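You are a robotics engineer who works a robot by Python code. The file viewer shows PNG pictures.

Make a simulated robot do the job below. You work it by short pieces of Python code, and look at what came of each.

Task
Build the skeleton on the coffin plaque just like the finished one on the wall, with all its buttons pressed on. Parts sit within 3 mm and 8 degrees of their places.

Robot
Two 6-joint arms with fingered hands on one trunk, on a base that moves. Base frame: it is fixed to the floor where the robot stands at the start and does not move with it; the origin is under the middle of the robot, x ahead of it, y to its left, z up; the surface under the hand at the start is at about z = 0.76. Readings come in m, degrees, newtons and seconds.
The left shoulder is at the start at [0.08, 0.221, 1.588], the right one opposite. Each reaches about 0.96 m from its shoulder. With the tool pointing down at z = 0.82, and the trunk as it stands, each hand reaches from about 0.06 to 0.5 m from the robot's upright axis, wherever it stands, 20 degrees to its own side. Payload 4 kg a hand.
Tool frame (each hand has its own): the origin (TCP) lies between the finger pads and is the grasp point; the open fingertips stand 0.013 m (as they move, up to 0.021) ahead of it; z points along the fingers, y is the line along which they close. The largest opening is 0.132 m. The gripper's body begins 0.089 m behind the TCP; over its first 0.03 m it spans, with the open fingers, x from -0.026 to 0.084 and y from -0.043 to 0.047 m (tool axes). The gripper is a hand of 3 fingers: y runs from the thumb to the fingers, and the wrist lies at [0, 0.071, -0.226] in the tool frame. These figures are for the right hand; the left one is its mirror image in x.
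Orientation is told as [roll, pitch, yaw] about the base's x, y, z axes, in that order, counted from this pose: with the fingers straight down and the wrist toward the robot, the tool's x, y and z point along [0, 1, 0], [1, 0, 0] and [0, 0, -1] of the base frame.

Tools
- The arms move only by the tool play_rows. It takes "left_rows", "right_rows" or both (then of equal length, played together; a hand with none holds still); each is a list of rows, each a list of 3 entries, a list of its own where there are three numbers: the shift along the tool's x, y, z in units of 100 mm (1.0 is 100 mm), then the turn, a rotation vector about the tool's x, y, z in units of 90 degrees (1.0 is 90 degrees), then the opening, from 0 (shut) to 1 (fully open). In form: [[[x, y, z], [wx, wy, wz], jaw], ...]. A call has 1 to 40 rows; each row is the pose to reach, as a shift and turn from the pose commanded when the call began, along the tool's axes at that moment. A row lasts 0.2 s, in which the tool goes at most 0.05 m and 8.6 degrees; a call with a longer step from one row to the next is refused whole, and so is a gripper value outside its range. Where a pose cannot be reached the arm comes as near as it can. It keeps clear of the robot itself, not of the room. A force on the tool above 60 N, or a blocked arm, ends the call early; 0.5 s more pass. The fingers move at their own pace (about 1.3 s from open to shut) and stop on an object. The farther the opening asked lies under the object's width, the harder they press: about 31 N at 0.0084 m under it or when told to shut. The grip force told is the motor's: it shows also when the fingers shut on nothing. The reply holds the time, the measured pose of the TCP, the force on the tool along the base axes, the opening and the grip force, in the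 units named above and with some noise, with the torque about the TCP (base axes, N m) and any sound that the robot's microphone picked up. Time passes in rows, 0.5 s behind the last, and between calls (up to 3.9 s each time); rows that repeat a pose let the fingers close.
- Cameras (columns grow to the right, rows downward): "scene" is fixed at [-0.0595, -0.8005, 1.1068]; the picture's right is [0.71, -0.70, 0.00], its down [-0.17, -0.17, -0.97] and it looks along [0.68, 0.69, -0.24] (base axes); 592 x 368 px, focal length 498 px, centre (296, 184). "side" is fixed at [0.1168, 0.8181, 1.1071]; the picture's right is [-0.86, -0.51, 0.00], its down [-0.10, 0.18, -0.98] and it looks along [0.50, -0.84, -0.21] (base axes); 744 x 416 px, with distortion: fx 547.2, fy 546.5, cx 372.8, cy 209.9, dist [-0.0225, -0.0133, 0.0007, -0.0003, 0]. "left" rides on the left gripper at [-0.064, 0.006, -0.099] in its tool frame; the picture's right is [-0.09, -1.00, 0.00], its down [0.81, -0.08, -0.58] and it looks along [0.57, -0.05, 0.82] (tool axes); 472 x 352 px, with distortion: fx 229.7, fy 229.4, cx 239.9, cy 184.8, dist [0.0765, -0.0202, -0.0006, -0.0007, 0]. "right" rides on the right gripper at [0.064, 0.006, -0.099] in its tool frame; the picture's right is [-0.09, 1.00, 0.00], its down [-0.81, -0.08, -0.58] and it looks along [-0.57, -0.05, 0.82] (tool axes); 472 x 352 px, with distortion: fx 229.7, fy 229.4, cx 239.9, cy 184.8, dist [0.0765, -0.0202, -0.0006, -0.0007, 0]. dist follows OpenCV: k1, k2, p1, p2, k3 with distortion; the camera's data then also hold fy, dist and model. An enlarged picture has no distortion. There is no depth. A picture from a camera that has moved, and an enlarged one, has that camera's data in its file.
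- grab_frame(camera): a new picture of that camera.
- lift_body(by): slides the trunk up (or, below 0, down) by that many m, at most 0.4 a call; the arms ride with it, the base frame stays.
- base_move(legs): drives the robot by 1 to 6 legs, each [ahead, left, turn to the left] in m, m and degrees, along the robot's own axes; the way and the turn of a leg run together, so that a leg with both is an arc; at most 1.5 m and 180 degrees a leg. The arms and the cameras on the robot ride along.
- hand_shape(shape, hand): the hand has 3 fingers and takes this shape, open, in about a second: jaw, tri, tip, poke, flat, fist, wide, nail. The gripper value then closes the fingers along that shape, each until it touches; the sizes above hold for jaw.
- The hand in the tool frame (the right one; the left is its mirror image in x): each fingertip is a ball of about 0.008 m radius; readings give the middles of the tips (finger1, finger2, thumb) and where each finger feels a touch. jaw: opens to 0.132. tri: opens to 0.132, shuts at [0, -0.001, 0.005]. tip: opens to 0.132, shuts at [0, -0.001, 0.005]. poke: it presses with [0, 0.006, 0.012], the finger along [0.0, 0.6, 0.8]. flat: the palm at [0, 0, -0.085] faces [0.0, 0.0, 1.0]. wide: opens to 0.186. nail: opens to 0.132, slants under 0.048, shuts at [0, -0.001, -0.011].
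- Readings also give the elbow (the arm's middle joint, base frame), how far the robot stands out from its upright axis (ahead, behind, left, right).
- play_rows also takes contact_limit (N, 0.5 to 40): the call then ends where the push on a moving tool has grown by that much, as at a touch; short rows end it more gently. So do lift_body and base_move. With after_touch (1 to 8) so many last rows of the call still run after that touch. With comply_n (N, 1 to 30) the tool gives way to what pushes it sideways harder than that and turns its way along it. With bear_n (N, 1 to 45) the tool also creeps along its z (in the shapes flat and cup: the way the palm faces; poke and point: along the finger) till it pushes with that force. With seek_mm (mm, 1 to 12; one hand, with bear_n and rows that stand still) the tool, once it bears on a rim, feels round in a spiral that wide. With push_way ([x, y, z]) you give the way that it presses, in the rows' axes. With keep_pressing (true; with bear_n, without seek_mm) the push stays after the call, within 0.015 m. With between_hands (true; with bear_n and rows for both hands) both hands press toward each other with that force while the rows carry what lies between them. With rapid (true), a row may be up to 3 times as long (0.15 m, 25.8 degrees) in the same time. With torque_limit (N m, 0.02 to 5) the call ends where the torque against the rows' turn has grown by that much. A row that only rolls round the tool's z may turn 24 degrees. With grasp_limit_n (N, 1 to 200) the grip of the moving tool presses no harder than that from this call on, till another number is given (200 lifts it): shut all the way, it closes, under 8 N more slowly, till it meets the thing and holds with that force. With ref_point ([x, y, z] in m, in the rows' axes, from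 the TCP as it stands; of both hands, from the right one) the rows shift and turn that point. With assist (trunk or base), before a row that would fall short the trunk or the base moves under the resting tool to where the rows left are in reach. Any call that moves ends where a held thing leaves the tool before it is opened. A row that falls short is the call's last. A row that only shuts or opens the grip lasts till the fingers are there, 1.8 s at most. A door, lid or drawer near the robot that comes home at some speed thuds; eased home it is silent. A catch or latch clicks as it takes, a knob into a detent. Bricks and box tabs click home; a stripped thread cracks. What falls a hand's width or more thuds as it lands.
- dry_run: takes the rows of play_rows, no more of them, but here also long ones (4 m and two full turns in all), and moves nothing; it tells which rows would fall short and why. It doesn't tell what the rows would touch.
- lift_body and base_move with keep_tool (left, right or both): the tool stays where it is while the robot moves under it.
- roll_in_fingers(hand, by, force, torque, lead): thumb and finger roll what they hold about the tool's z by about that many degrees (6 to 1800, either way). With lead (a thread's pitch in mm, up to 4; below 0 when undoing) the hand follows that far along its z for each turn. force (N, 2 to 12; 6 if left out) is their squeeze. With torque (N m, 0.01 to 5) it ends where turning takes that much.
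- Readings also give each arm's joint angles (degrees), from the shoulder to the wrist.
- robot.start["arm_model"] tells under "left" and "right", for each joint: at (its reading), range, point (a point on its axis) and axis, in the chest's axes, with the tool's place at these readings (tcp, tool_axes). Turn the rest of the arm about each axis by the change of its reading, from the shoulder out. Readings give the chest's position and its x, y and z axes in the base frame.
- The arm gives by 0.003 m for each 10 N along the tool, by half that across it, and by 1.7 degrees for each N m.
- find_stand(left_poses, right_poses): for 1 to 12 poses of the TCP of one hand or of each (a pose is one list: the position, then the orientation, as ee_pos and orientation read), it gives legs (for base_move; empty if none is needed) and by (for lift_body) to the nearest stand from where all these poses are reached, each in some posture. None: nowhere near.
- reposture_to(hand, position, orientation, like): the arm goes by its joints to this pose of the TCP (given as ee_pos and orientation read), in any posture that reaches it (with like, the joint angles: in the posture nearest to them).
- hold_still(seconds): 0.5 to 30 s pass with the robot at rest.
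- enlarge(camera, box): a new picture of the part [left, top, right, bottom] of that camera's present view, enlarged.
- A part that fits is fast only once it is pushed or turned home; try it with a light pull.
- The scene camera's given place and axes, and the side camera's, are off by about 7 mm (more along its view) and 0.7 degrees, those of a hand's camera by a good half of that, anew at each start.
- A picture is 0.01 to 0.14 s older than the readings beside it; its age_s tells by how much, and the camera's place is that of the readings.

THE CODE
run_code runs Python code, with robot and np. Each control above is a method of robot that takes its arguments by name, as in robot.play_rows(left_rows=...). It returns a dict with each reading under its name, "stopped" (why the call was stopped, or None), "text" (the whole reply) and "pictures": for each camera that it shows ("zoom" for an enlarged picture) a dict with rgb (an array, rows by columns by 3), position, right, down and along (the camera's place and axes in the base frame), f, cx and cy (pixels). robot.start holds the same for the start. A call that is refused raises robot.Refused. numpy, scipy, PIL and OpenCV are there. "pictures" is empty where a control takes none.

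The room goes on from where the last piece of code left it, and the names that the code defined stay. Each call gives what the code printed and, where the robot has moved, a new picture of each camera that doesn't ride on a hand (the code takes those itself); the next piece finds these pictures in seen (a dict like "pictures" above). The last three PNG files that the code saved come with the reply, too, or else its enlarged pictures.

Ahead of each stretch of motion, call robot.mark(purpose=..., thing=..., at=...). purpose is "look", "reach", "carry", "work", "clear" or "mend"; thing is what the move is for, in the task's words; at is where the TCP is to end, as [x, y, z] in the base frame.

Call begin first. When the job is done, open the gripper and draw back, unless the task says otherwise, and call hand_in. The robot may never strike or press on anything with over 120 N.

Request:
begin()

```text
The code runs in /workdir/runs/start0.
t: 0.0
left_ee_pos: [0.6645, 0.1423, 1.0573]
left_orientation: [0.0, 0.0, 0.0]
left_contact_force: [0.4, -0.3, 0.2]
left_ft_torque: [-0.01, -0.02, -0.02]
left_opening: 0.132
left_grasp_force: 0.3
left_shape: jaw
left_fingertips: [[-0.0118, 0.0751, 0.0051], [0.0127, 0.0731, 0.0053], [0.0001, -0.0748, 0.0042]]
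left_joint angles: [-6.8, 57.0, 0.0, 17.6, 4.8, -114.1, 7.2]
left_elbow: [0.4145, 0.1828, 1.4152]
right_ee_pos: [0.5663, -0.3781, 0.9673]
right_orientation: [0.0, -0.1, 0.1]
right_contact_force: [-0.3, 0.0, -0.1]
right_ft_torque: [-0.03, 0.0, -0.02]
right_opening: 0.132
right_grasp_force: 0.0
right_shape: jaw
right_fingertips: [[0.012, 0.0738, 0.005], [-0.0118, 0.0738, 0.0049], [-0.0001, -0.0748, 0.0038]]
right_joint angles: [15.8, 35.4, 0.0, 42.3, -11.2, -115.9, -17.2]
right_elbow: [0.318, -0.2897, 1.3036]
trunk travel left (down, up): [-0.84, 0.0]
robot x, y, heading: [0.0019, 0.0007, -0.0]
stands out: [0.793, 0.29, 0.299, 0.427]
chest position: [0.0062, -0.0007, 1.5876]
chest axes: [[1.0, 0.0, -0.0037], [0.0, 1.0, 0.0007], [0.0037, -0.0007, 1.0]]
at 0 s; pictures: scene, side
```

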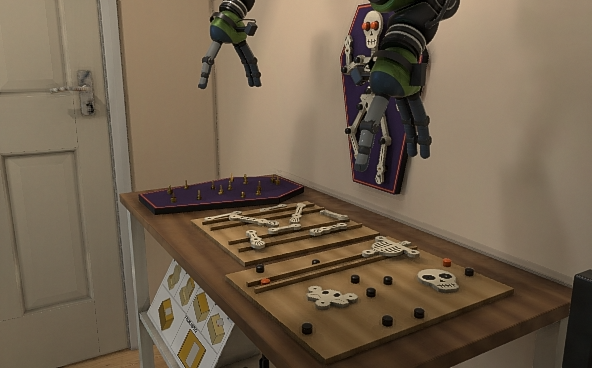

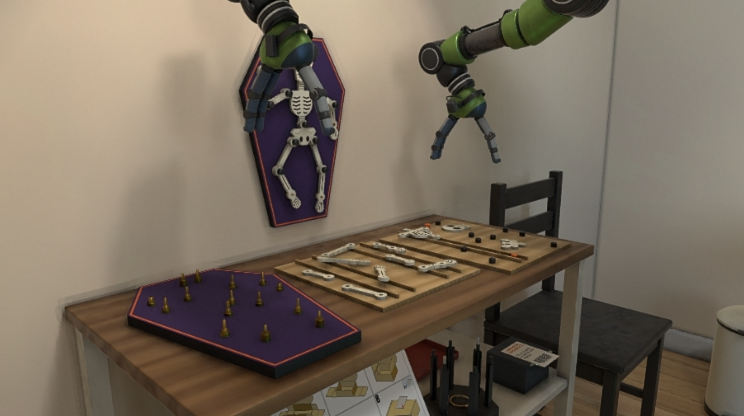

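```python
from PIL import Image
import json
print(robot.start.keys())
print(robot.start['arm_model'])
for k,v in robot.start['pictures'].items():
    print(k,{a:b for a,b in v.items() if a!='rgb'})
def save(p,name,scale=1):
    im=Image.fromarray(np.asarray(p['rgb'] if isinstance(p,dict) else p).astype(np.uint8))
    if scale!=1: im=im.resize((int(im.width*scale),int(im.height*scale)),Image.LANCZOS)
    im.save(name)
L=robot.grab_frame(camera='left'); R=robot.grab_frame(camera='right')
print(L['text'])
pl=L['pictures']['left'];pr=R['pictures']['right']
print({a:b for a,b in pl.items() if a!='rgb'})
print({a:b for a,b in pr.items() if a!='rgb'})
save(pl,'l.png',2);save(pr,'r.png',2)
```

```text
dict_keys(['stopped', 'text', 't', 'left_ee_pos', 'left_orientation', 'left_contact_force', 'left_ft_torque', 'left_opening', 'left_grasp_force', 'left_shape', 'left_fingertips', 'left_joint angles', 'left_elbow', 'right_ee_pos', 'right_orientation', 'right_contact_force', 'right_ft_torque', 'right_opening', 'right_grasp_force', 'right_shape', 'right_fingertips', 'right_joint angles', 'right_elbow', 'trunk travel left (down, up)', 'robot x, y, heading', 'stands out', 'chest position', 'chest axes', 'pictures', 'arm_model'])
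{'left': {'at': [-6.83, 56.97, 0.0, 17.57, 4.78, -114.05, 7.21], 'range': [[-107.0, 107.0], [-66.0, 124.0], [0.0, 0.0], [2.0, 147.0], [-164.0, 164.0], [-115.0, 115.0], [-172.0, 172.0]], 'point': [[0.0737, 0.222, 0.1039], [0.074, 0.2219, 0.0003], [0.1679, 0.2106, -0.0607], [0.4074, 0.1819, -0.171], [0.5023, 0.1705, -0.2364], [0.7251, 0.1438, -0.2976], [0.6805, 0.1438, -0.3515]], 'axis': [[-0.0037, 0.0007, 1.0], [-0.1189, -0.9929, 0.0002], [0.0, 0.0, 0.0], [-0.1189, -0.9929, 0.0002], [-0.958, 0.1148, 0.263], [-0.0967, -0.992, 0.0807], [0.6371, 0.0006, 0.7707]], 'slides': [False, False, False, False, False, False, False], 'tcp': [0.6561, 0.1437, -0.5237], 'tool_axes': [[0.0, 1.0, -0.0007], [1.0, 0.0, 0.0073], [0.0073, -0.0007, -1.0]]}, 'right': {'at': [15.78, 35.44, 0.0, 42.3, -11.18, -115.87, -17.21], 'range': [[-107.0, 107.0], [-66.0, 124.0], [0.0, 0.0], [2.0, 147.0], [-164.0, 164.0], [-115.0, 115.0], [-172.0, 172.0]], 'point': [[0.0737, -0.2197, 0.1042], [0.074, -0.2198, 0.0006], [0.1372, -0.2376, -0.0908], [0.3141, -0.2875, -0.282], [0.4095, -0.3144, -0.3419], [0.6284, -0.3763, -0.3904], [0.5839, -0.3764, -0.4445]], 'axis': [[0.0037, -0.0007, -1.0], [-0.2719, -0.9623, -0.0004], [0.0, 0.0, 0.0], [-0.2719, -0.9623, -0.0004], [0.9412, -0.2659, -0.2086], [-0.2279, -0.9551, 0.1893], [-0.6352, -0.0015, -0.7723]], 'slides': [False, False, False, False, False, False, False], 'tcp': [0.5599, -0.3766, -0.6167], 'tool_axes': [[-0.0006, 1.0, -0.0015], [1.0, 0.0006, 0.0099], [0.0099, -0.0015, -1.0]]}}
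scene {'position': array([-0.0595, -0.8005,  1.1068]), 'right': array([ 0.7106, -0.7036,  0.    ]), 'down': array([-0.1662, -0.1678, -0.9717]), 'along': array([ 0.6837,  0.6905, -0.2362]), 'f': 498.4, 'cx': 296.0, 'cy': 184.0, 'age_s': 0.109}
right {'position': array([ 0.5734, -0.3131,  1.0651]), 'right': array([ 0.9957, -0.0925,  0.0014]), 'down': array([-0.0764, -0.8141,  0.5757]), 'along': array([-0.0521, -0.5733, -0.8176]), 'f': 229.7, 'cx': 239.9, 'cy': 184.8, 'fy': 229.4, 'dist': array([ 0.0765, -0.0202, -0.0006, -0.0007,  0.    ]), 'model': 'radial', 'age_s': 0.11}
left {'position': array([0.6708, 0.0768, 1.1581]), 'right': array([-9.957e-01, -9.300e-02, -3.000e-04]), 'down': array([-0.0762,  0.8144,  0.5752]), 'along': array([-0.0532,  0.5727, -0.818 ]), 'f': 229.7, 'cx': 239.9, 'cy': 184.8, 'fy': 229.4, 'dist': array([ 0.0765, -0.0202, -0.0006, -0.0007,  0.    ]), 'model': 'radial', 'age_s': 0.101}
side {'position': array([0.1168, 0.8181, 1.1071]), 'right': array([-0.8593, -0.5115,  0.    ]), 'down': array([-0.1049,  0.1762, -0.9787]), 'along': array([ 0.5006, -0.841 , -0.2051]), 'f': 547.2, 'cx': 372.8, 'cy': 209.9, 'fy': 546.5, 'dist': array([-0.0225, -0.0133,  0.0007, -0.0003,  0.    ]), 'model': 'radial', 'age_s': 0.098}
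taken
{'position': array([0.6708, 0.0768, 1.1581]), 'right': array([-9.957e-01, -9.300e-02, -3.000e-04]), 'down': array([-0.0762,  0.8144,  0.5752]), 'along': array([-0.0532,  0.5727, -0.818 ]), 'f': 229.7, 'cx': 239.9, 'cy': 184.8, 'fy': 229.4, 'dist': array([ 0.0765, -0.0202, -0.0006, -0.0007,  0.    ]), 'model': 'radial', 'age_s': 0.101}
{'position': array([ 0.5734, -0.3131,  1.0651]), 'right': array([ 0.9957, -0.0925,  0.0014]), 'down': array([-0.0764, -0.8141,  0.5757]), 'along': array([-0.0521, -0.5733, -0.8176]), 'f': 229.7, 'cx': 239.9, 'cy': 184.8, 'fy': 229.4, 'dist': array([ 0.0765, -0.0202, -0.0006, -0.0007,  0.    ]), 'model': 'radial', 'age_s': 0.11}
at 0 s; pictures: l.png, r.png
```

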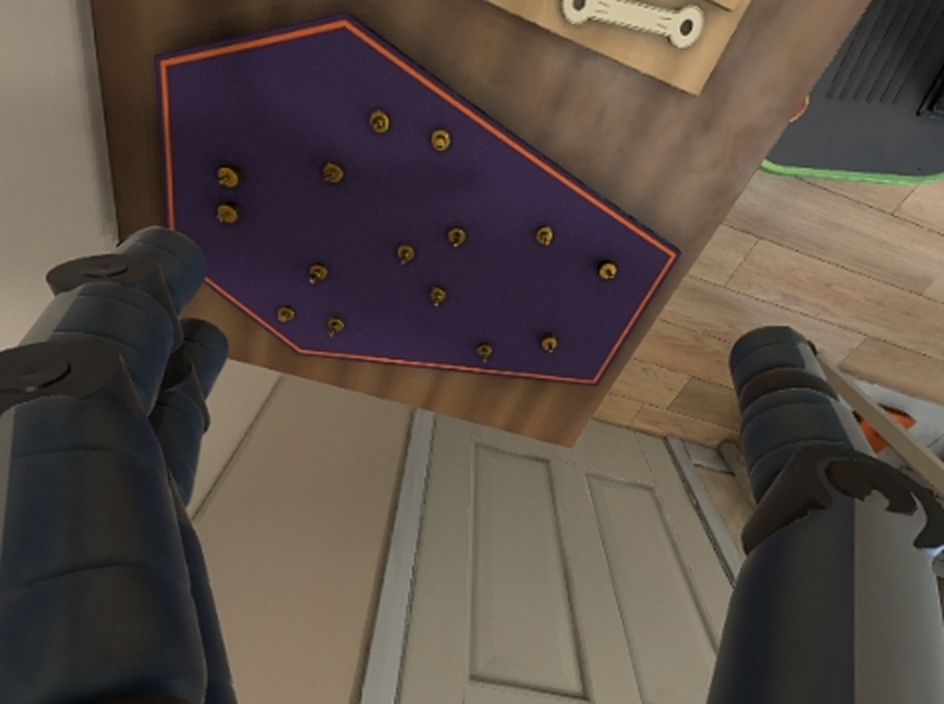

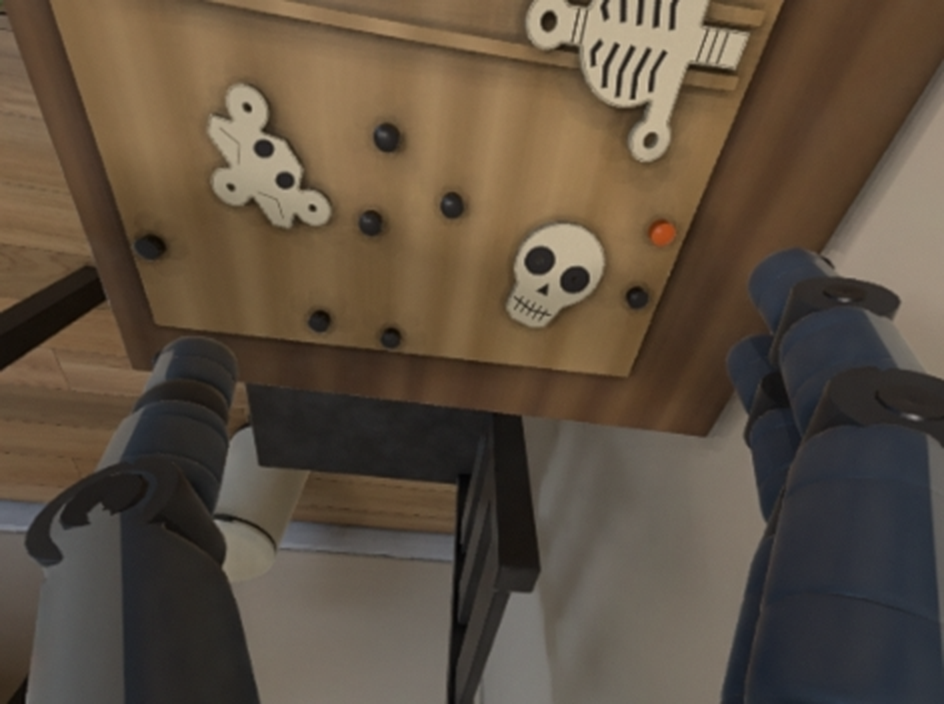

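```python
def zoom(cam,box,name=None):
    r=robot.enlarge(camera=cam,box=list(box))
    p=r['pictures']['zoom']
    if name: save(p,name)
    return p
z=zoom('side',[225,30,375,235],'a.png'); print(z['rgb'].shape,{a:b for a,b in z.items() if a!='rgb'})
z=zoom('scene',[320,0,450,200],'b.png'); print(z['rgb'].shape)
z=zoom('side',[260,210,490,320],'c.png'); print(z['rgb'].shape)
```

```text
(417, 744, 3) {'position': array([0.1168, 0.8181, 1.1071]), 'right': array([-0.8593, -0.5115,  0.    ]), 'down': array([-0.1049,  0.1762, -0.9787]), 'along': array([ 0.5006, -0.841 , -0.2051]), 'f': 1106.1, 'cx': 519.7, 'cy': 366.0, 'age_s': 0.098}
(368, 592, 3)
(417, 744, 3)
at 0 s; pictures: a.png, b.png, c.png
```

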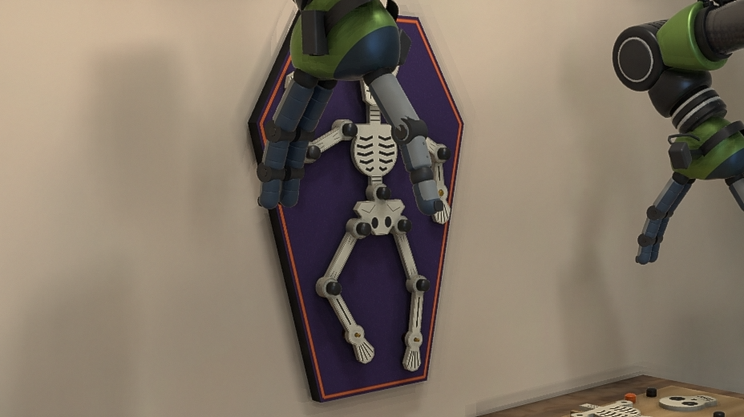

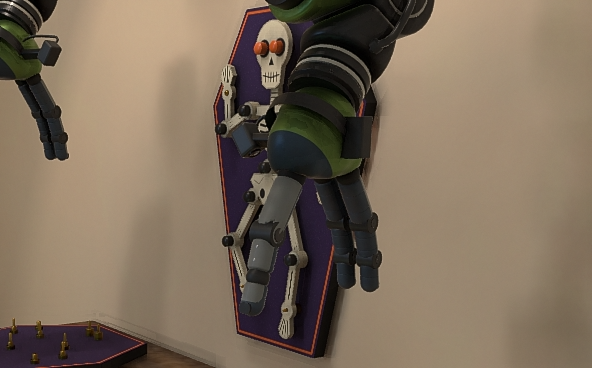

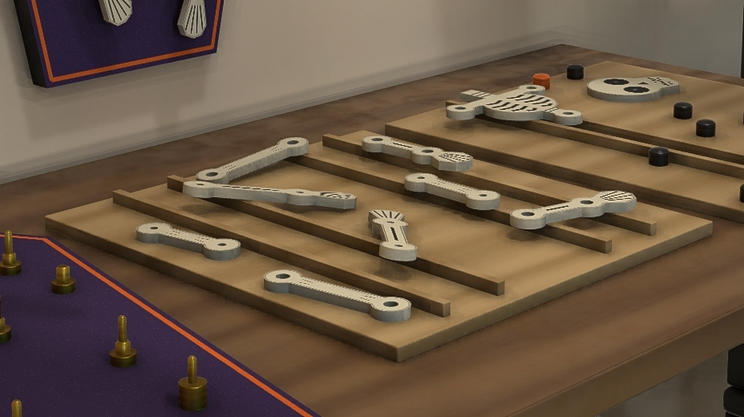

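```python
z=zoom('side',[120,255,250,345],'a.png')
z=zoom('side',[215,260,370,380],'b.png')
z=zoom('side',[390,210,580,280],'c.png')
```

```text
at 0 s; pictures: a.png, b.png, c.png
```

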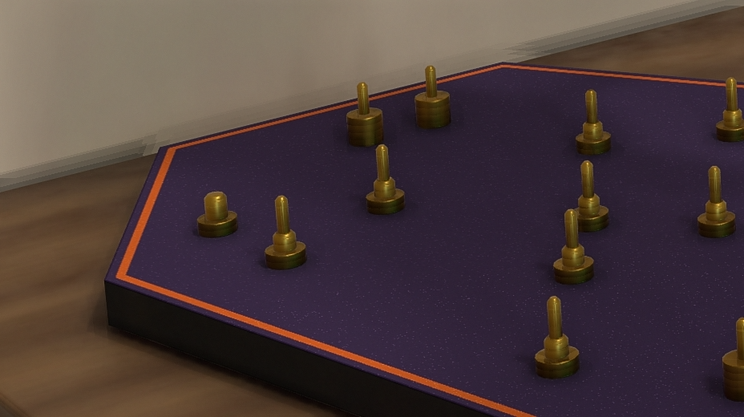

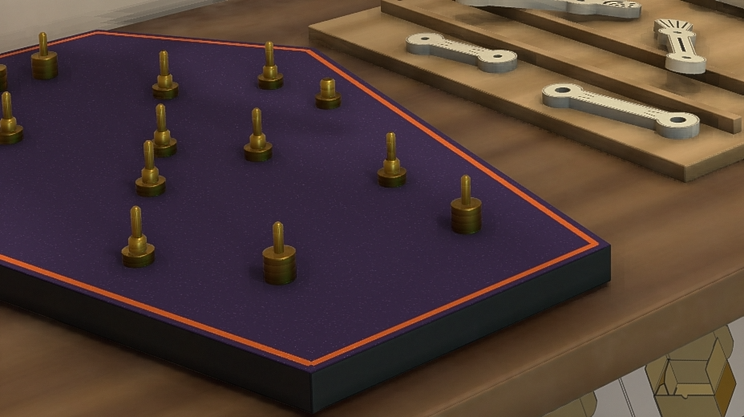

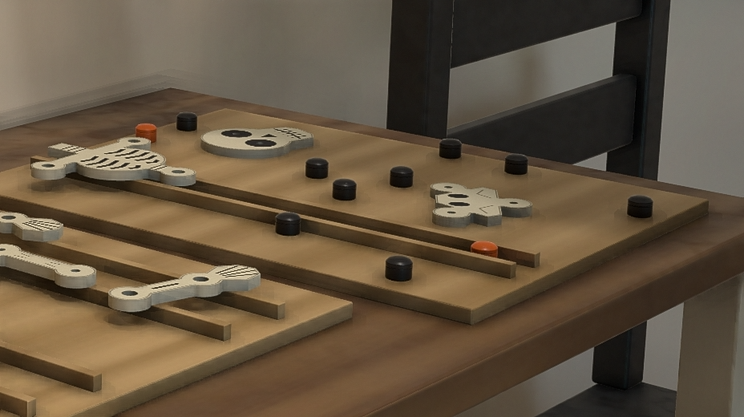

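```python
z=zoom('scene',[130,160,310,220],'a.png')
z=zoom('scene',[190,190,380,275],'b.png')
z=zoom('scene',[220,225,520,365],'c.png')
```

```text
at 0 s; pictures: a.png, b.png, c.png
```

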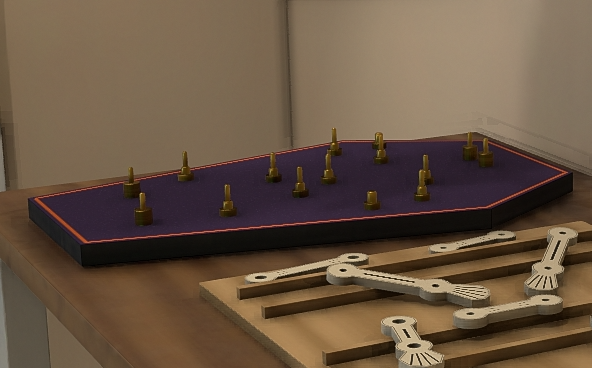

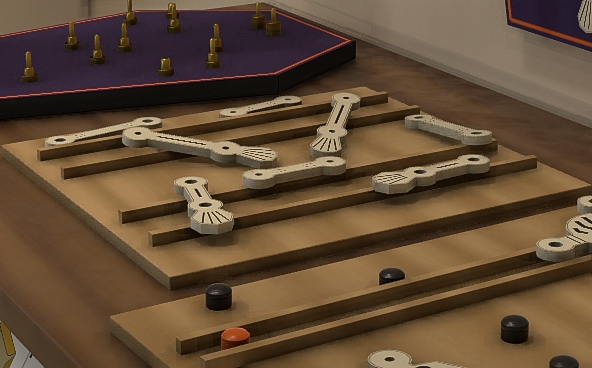

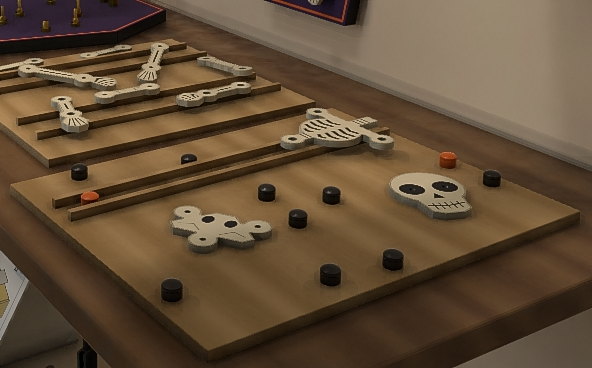

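```python
import cv2, pickle
from scipy.spatial.transform import Rotation as Rot
from scipy.optimize import least_squares
np.set_printoptions(precision=4,suppress=True,linewidth=160)
def camR(p): 
    M=np.array([p['right'],p['down'],p['along']],float)
    u,s,vt=np.linalg.svd(M); return u@vt
def proj(p,X):
    X=np.asarray(X,float); c=(X-p['position'])@camR(p).T
    x=c[...,0]/c[...,2]; y=c[...,1]/c[...,2]
    if 'dist' in p:
        k1,k2,p1,p2,k3=p['dist']; r2=x*x+y*y; s=1+k1*r2+k2*r2*r2+k3*r2**3
        x,y=x*s+2*p1*x*y+p2*(r2+2*x*x), y*s+p1*(r2+2*y*y)+2*p2*x*y
    return np.stack([p['f']*x+p['cx'],p.get('fy',p['f'])*y+p['cy']],-1)
def ray(p,uv):
    uv=np.asarray(uv,float)
    if 'dist' in p:
        K=np.array([[p['f'],0,p['cx']],[0,p.get('fy',p['f']),p['cy']],[0,0,1]])
        n=cv2.undistortPoints(uv.reshape(-1,1,2),K,np.array(p['dist'])).reshape(uv.shape)
    else: n=(uv-[p['cx'],p['cy']])/p['f']
    d=np.concatenate([n,np.ones(n.shape[:-1]+(1,))],-1)@camR(p)
    return d/np.linalg.norm(d,axis=-1,keepdims=True)
def onz(p,uv,z):
    d=ray(p,uv); t=(z-p['position'][2])/d[...,2]
    return p['position']+d*t[...,None]
def meta(p): return {a:b for a,b in p.items() if a!='rgb'}
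z=zoom('left',[70,0,350,200],'a.png');print(z['rgb'].shape,meta(z))
z=zoom('left',[100,50,178,108],'b.png');print(z['rgb'].shape,meta(z))
z=zoom('right',[90,35,180,120],'c.png');print(z['rgb'].shape,meta(z))
```

```text
(351, 472, 3) {'position': array([0.6708, 0.0768, 1.1581]), 'right': array([-0.9957, -0.093 , -0.0003]), 'down': array([-0.0762,  0.8144,  0.5752]), 'along': array([-0.0532,  0.5727, -0.818 ]), 'f': 397.9, 'cx': 284.1, 'cy': 310.4, 'age_s': 0.101}
(351, 472, 3) {'position': array([0.6708, 0.0768, 1.1581]), 'right': array([-0.9957, -0.093 , -0.0003]), 'down': array([-0.0762,  0.8144,  0.5752]), 'along': array([-0.0532,  0.5727, -0.818 ]), 'f': 1419.4, 'cx': 840.4, 'cy': 810.8, 'age_s': 0.101}
(351, 472, 3) {'position': array([ 0.5734, -0.3131,  1.0651]), 'right': array([ 0.9957, -0.0925,  0.0014]), 'down': array([-0.0764, -0.8141,  0.5757]), 'along': array([-0.0521, -0.5733, -0.8176]), 'f': 976.7, 'cx': 667.6, 'cy': 617.4, 'age_s': 0.11}
at 0 s; pictures: a.png, b.png, c.png
```

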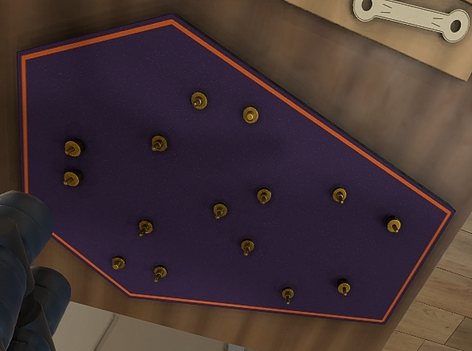

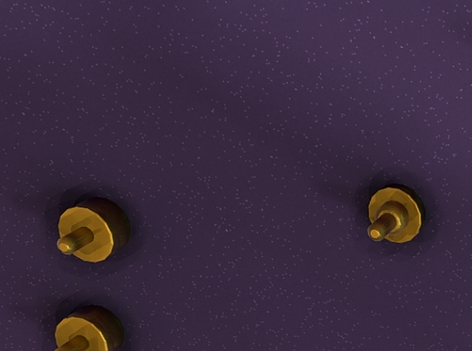

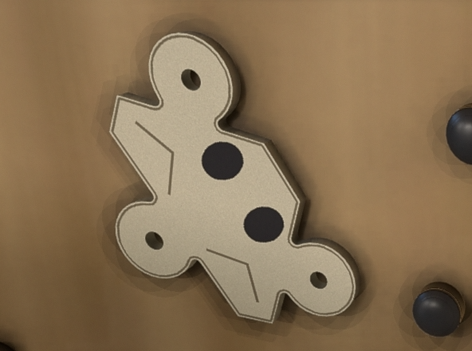

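```python
import time
SIZE={'left':(472,352),'right':(472,352),'scene':(592,368),'side':(744,416)}
def hires(cam,box,k=6):
    W,H=SIZE[cam]; tw,th=W/k,H/k
    l,t,r,b=box; l=max(l,0);t=max(t,0);r=min(r,W);b=min(b,H)
    nx=max(1,int(np.ceil((r-l-tw)/(tw*0.86)))+1); ny=max(1,int(np.ceil((b-t-th)/(th*0.86)))+1)
    xs=np.linspace(l,r-tw,nx) if nx>1 else [np.clip((l+r-tw)/2,0,W-tw)]
    ys=np.linspace(t,b-th,ny) if ny>1 else [np.clip((t+b-th)/2,0,H-th)]
    tiles=[zoom(cam,[float(x),float(y),float(x+tw),float(y+th)]) for y in ys for x in xs]
    f=float(np.median([q['f'] for q in tiles]))
    ext=np.array([[-q['cx']/q['f'],-q['cy']/q['f'],(q['rgb'].shape[1]-q['cx'])/q['f'],(q['rgb'].shape[0]-q['cy'])/q['f']] for q in tiles])
    x0,y0=ext[:,0].min(),ext[:,1].min(); x1,y1=ext[:,2].max(),ext[:,3].max()
    Wo,Ho=int((x1-x0)*f),int((y1-y0)*f); cx,cy=-x0*f,-y0*f
    acc=np.zeros((Ho,Wo,3),np.float32); ws=np.zeros((Ho,Wo),np.float32)
    for q in tiles:
        s=f/q['f']; h,w=q['rgb'].shape[:2]
        M=np.array([[s,0,cx-s*q['cx']],[0,s,cy-s*q['cy']]])
        wt=np.minimum.outer(np.minimum(np.arange(h),np.arange(h)[::-1]),np.minimum(np.arange(w),np.arange(w)[::-1])).astype(np.float32)
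        wt=np.clip(wt,0,20)
        a=cv2.warpAffine(np.asarray(q['rgb']).astype(np.float32),M,(Wo,Ho),flags=cv2.INTER_CUBIC,borderMode=cv2.BORDER_REPLICATE)
        ww=cv2.warpAffine(wt,M,(Wo,Ho))
        acc+=a*ww[...,None]; ws+=ww
    out=meta(tiles[0]); out.update(f=f,cx=cx,cy=cy,rgb=np.clip(acc/np.maximum(ws,1e-6)[...,None],0,255).astype(np.uint8),cam=cam)
    for key in ('position','right','down','along'): out[key]=np.mean([q[key] for q in tiles],0)
    return out
t0=time.time()
H0={}
H0['left']=hires('left',[60,0,380,230]); print(time.time()-t0)
H0['right']=hires('right',[20,0,400,225]); print(time.time()-t0)
H0['side']=hires('side',[55,200,600,400]); print(time.time()-t0)
H0['scene']=hires('scene',[115,160,580,368]); print(time.time()-t0)
for k,v in H0.items(): print(k,v['rgb'].shape,meta(v))
pickle.dump(H0,open('H0.pkl','wb'))
save(H0['left'],'a.png');save(H0['right'],'b.png');save(H0['side'],'c.png',0.6)
```

```text
18.76981258392334
43.21356463432312
69.5383403301239
88.25106883049011
left (1359, 1901, 3) {'position': array([0.6708, 0.0768, 1.1581]), 'right': array([-0.9957, -0.093 , -0.0003]), 'down': array([-0.0762,  0.8144,  0.5752]), 'along': array([-0.0532,  0.5727, -0.818 ]), 'f': 1393.4, 'cx': np.float64(1063.0), 'cy': np.float64(1085.6509801146417), 'age_s': 0.101, 'cam': 'left'}
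right (1330, 2238, 3) {'position': array([ 0.5734, -0.3131,  1.0651]), 'right': array([ 0.9957, -0.0925,  0.0014]), 'down': array([-0.0764, -0.8141,  0.5757]), 'along': array([-0.0521, -0.5733, -0.8176]), 'f': 1393.6, 'cx': np.float64(1284.9679243942298), 'cy': np.float64(1087.0000851909697), 'age_s': 0.11, 'cam': 'right'}
side (1210, 3281, 3) {'position': array([0.1168, 0.8181, 1.1071]), 'right': array([-0.8593, -0.5115,  0.    ]), 'down': array([-0.1049,  0.1762, -0.9787]), 'along': array([ 0.5006, -0.841 , -0.2051]), 'f': 3259.15, 'cx': np.float64(1916.6554057857702), 'cy': np.float64(62.70124429825923), 'age_s': 0.098, 'cam': 'side'}
scene (1247, 2789, 3) {'position': array([-0.0595, -0.8005,  1.1068]), 'right': array([ 0.7106, -0.7036,  0.    ]), 'down': array([-0.1662, -0.1678, -0.9717]), 'along': array([ 0.6837,  0.6905, -0.2362]), 'f': 2989.5, 'cx': np.float64(1085.6), 'cy': np.float64(144.1), 'age_s': 0.109, 'cam': 'scene'}
at 0 s; pictures: a.png, c.png
```

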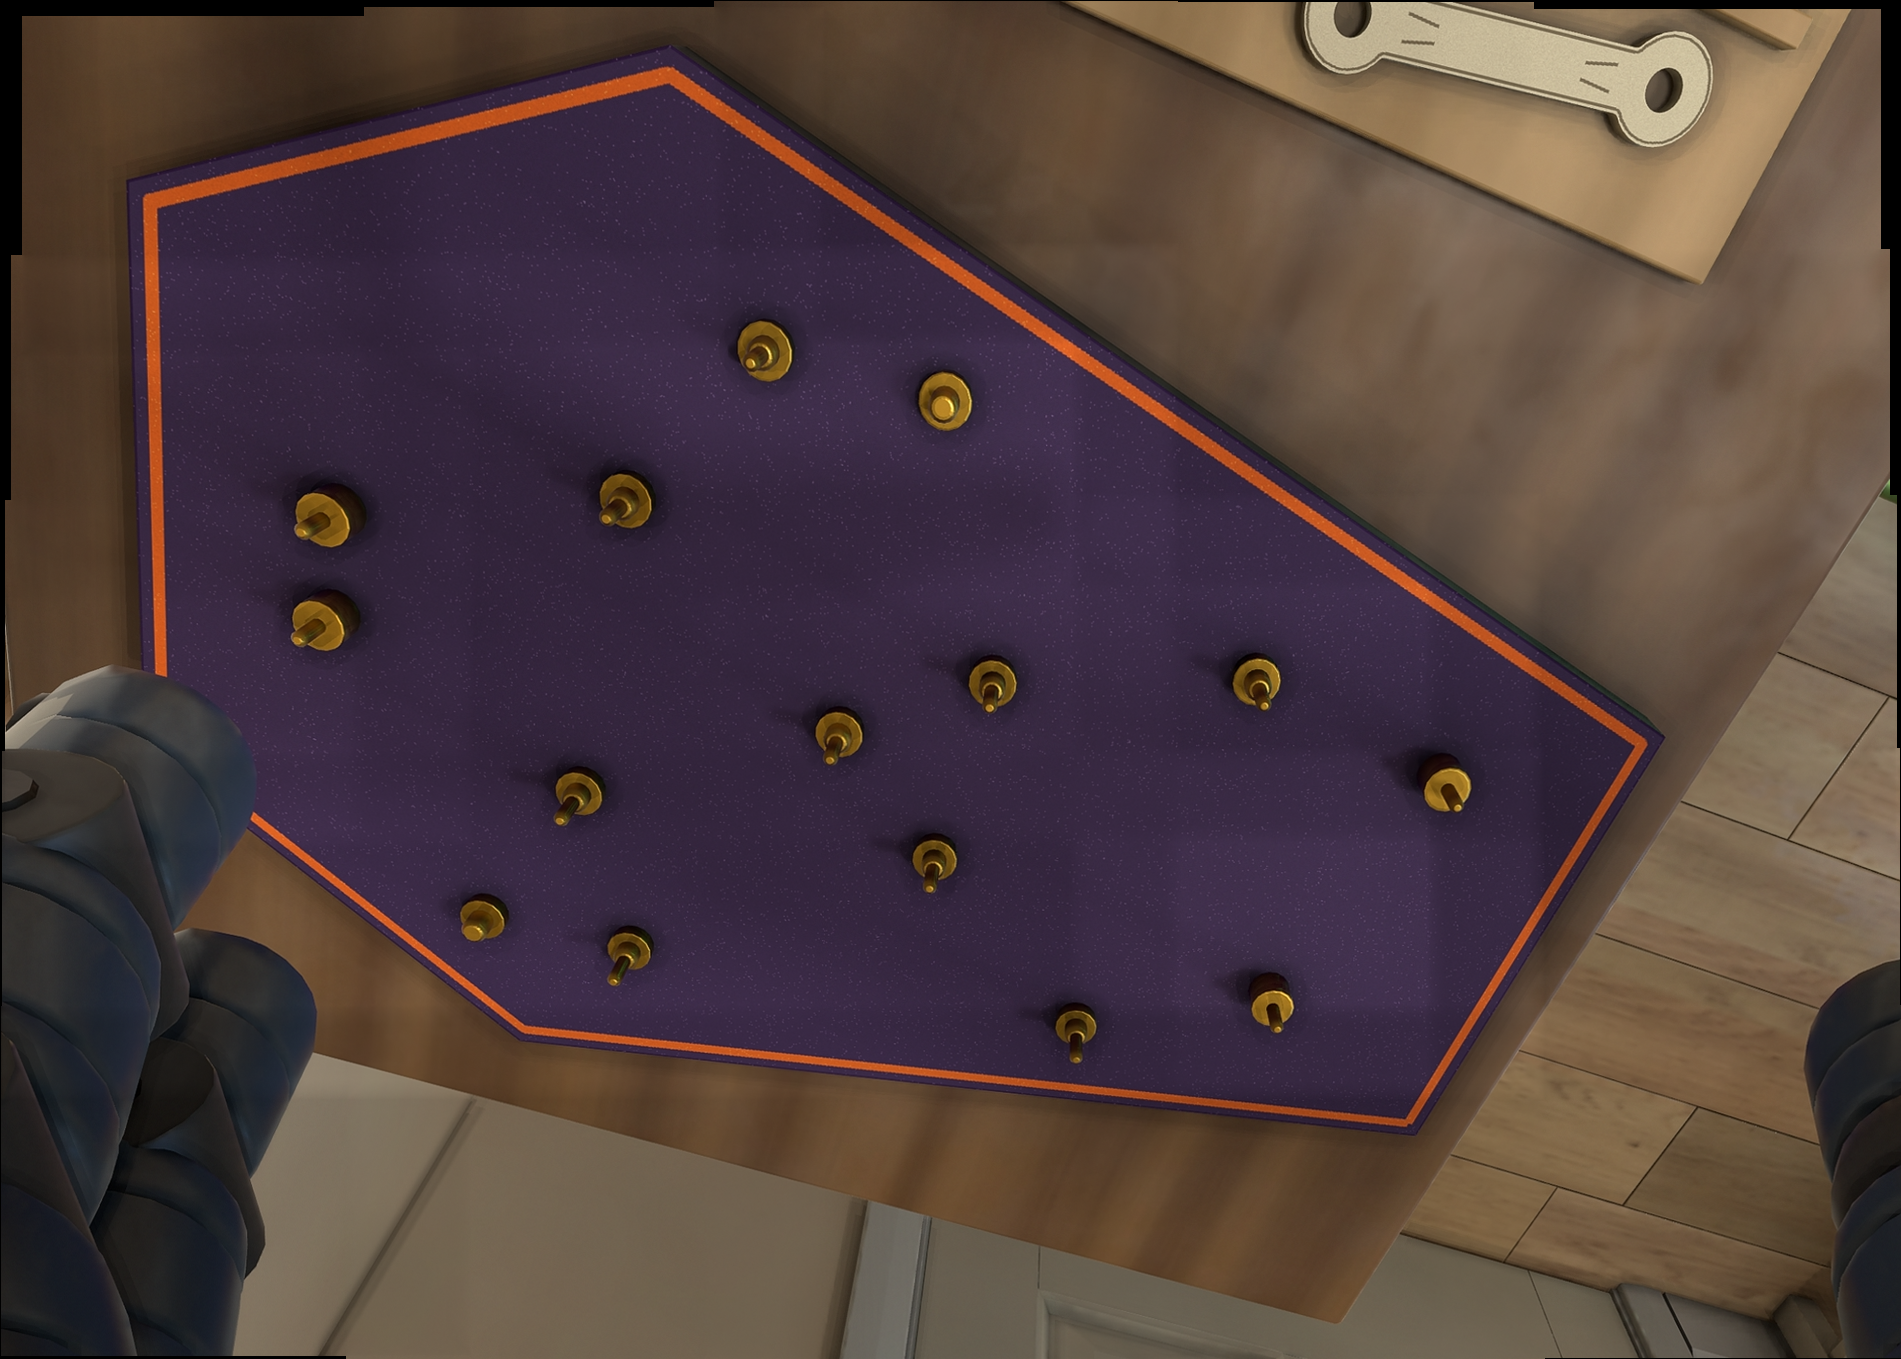

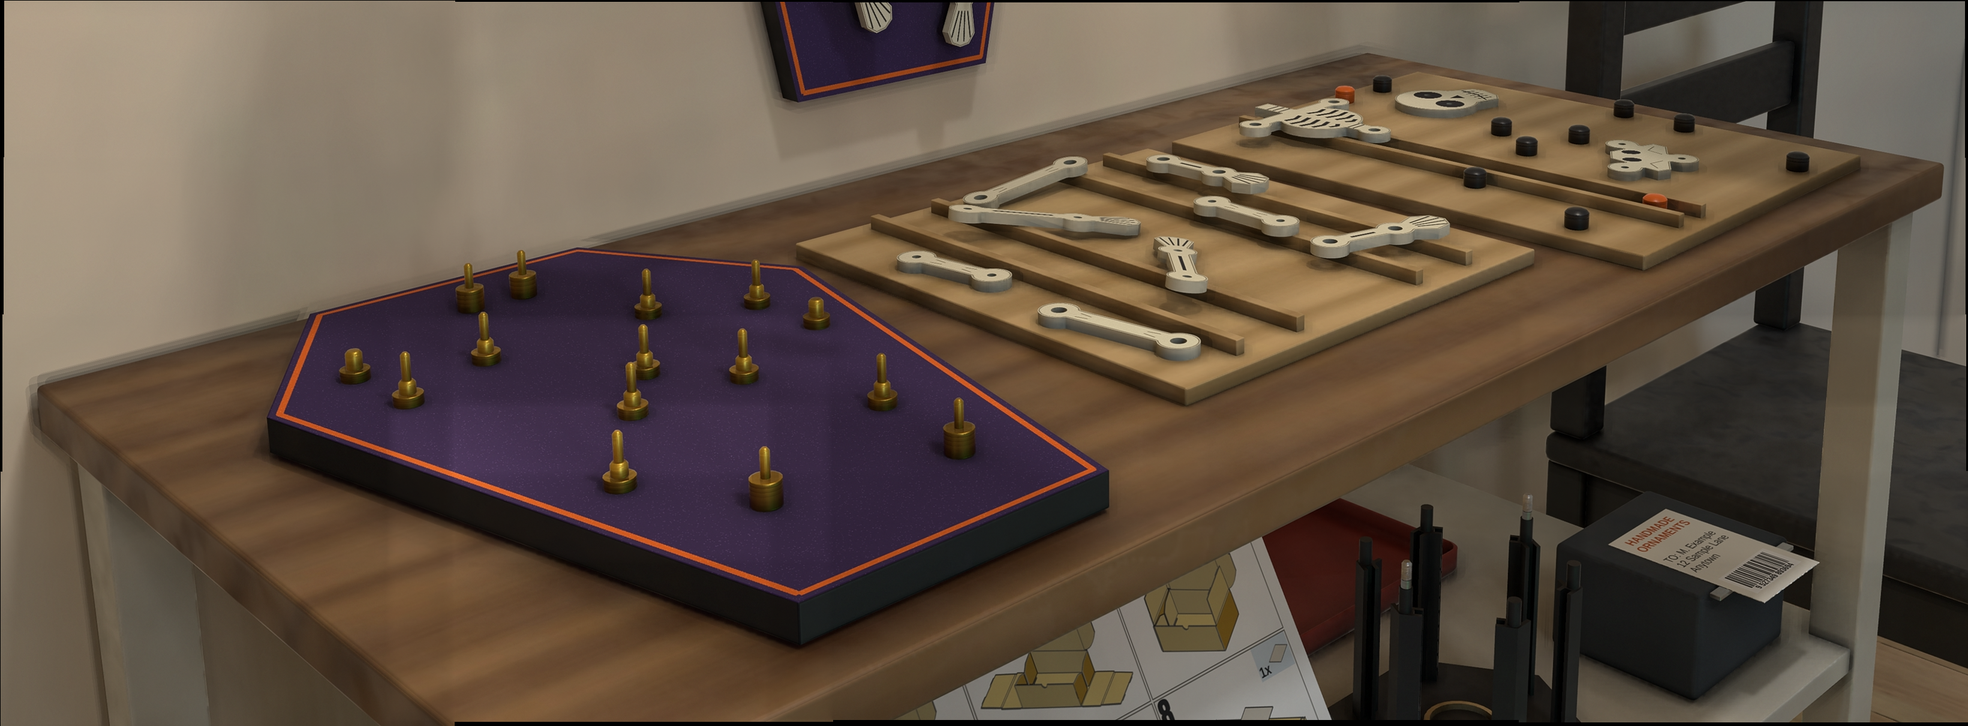

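View /workdir/runs/start0/b.png

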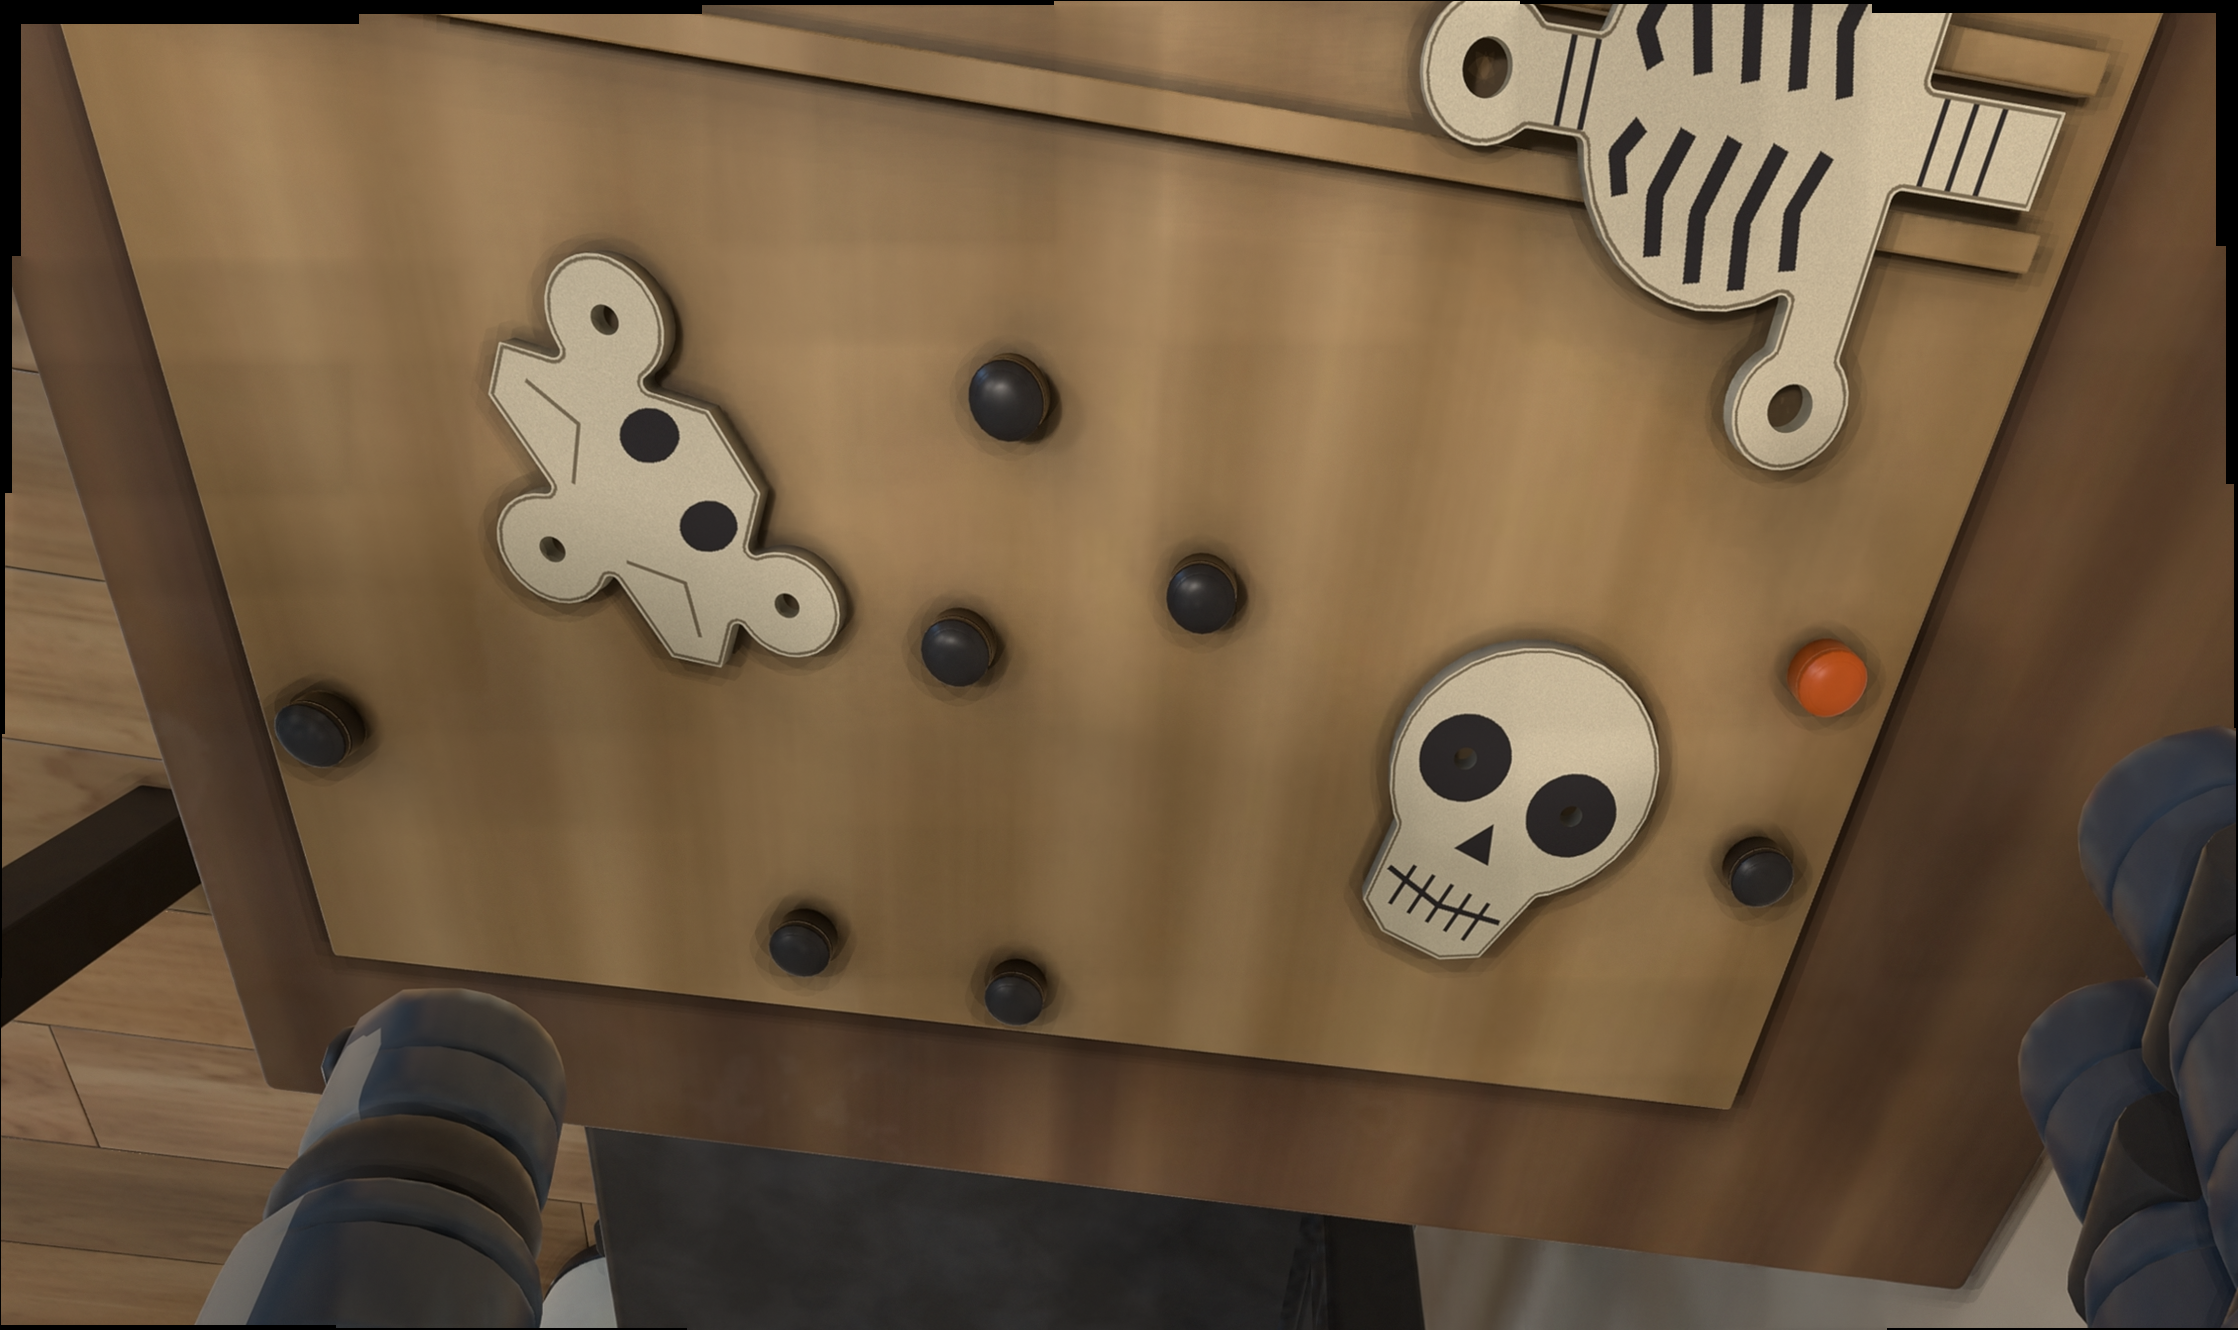

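```python
H0['wside']=hires('side',[235,35,355,230]); H0['wscene']=hires('scene',[335,0,435,198])
save(H0['scene'],'a.png',0.7);save(H0['wside'],'b.png');save(H0['wscene'],'c.png')
```

```text
at 0 s; pictures: a.png, b.png, c.png
```

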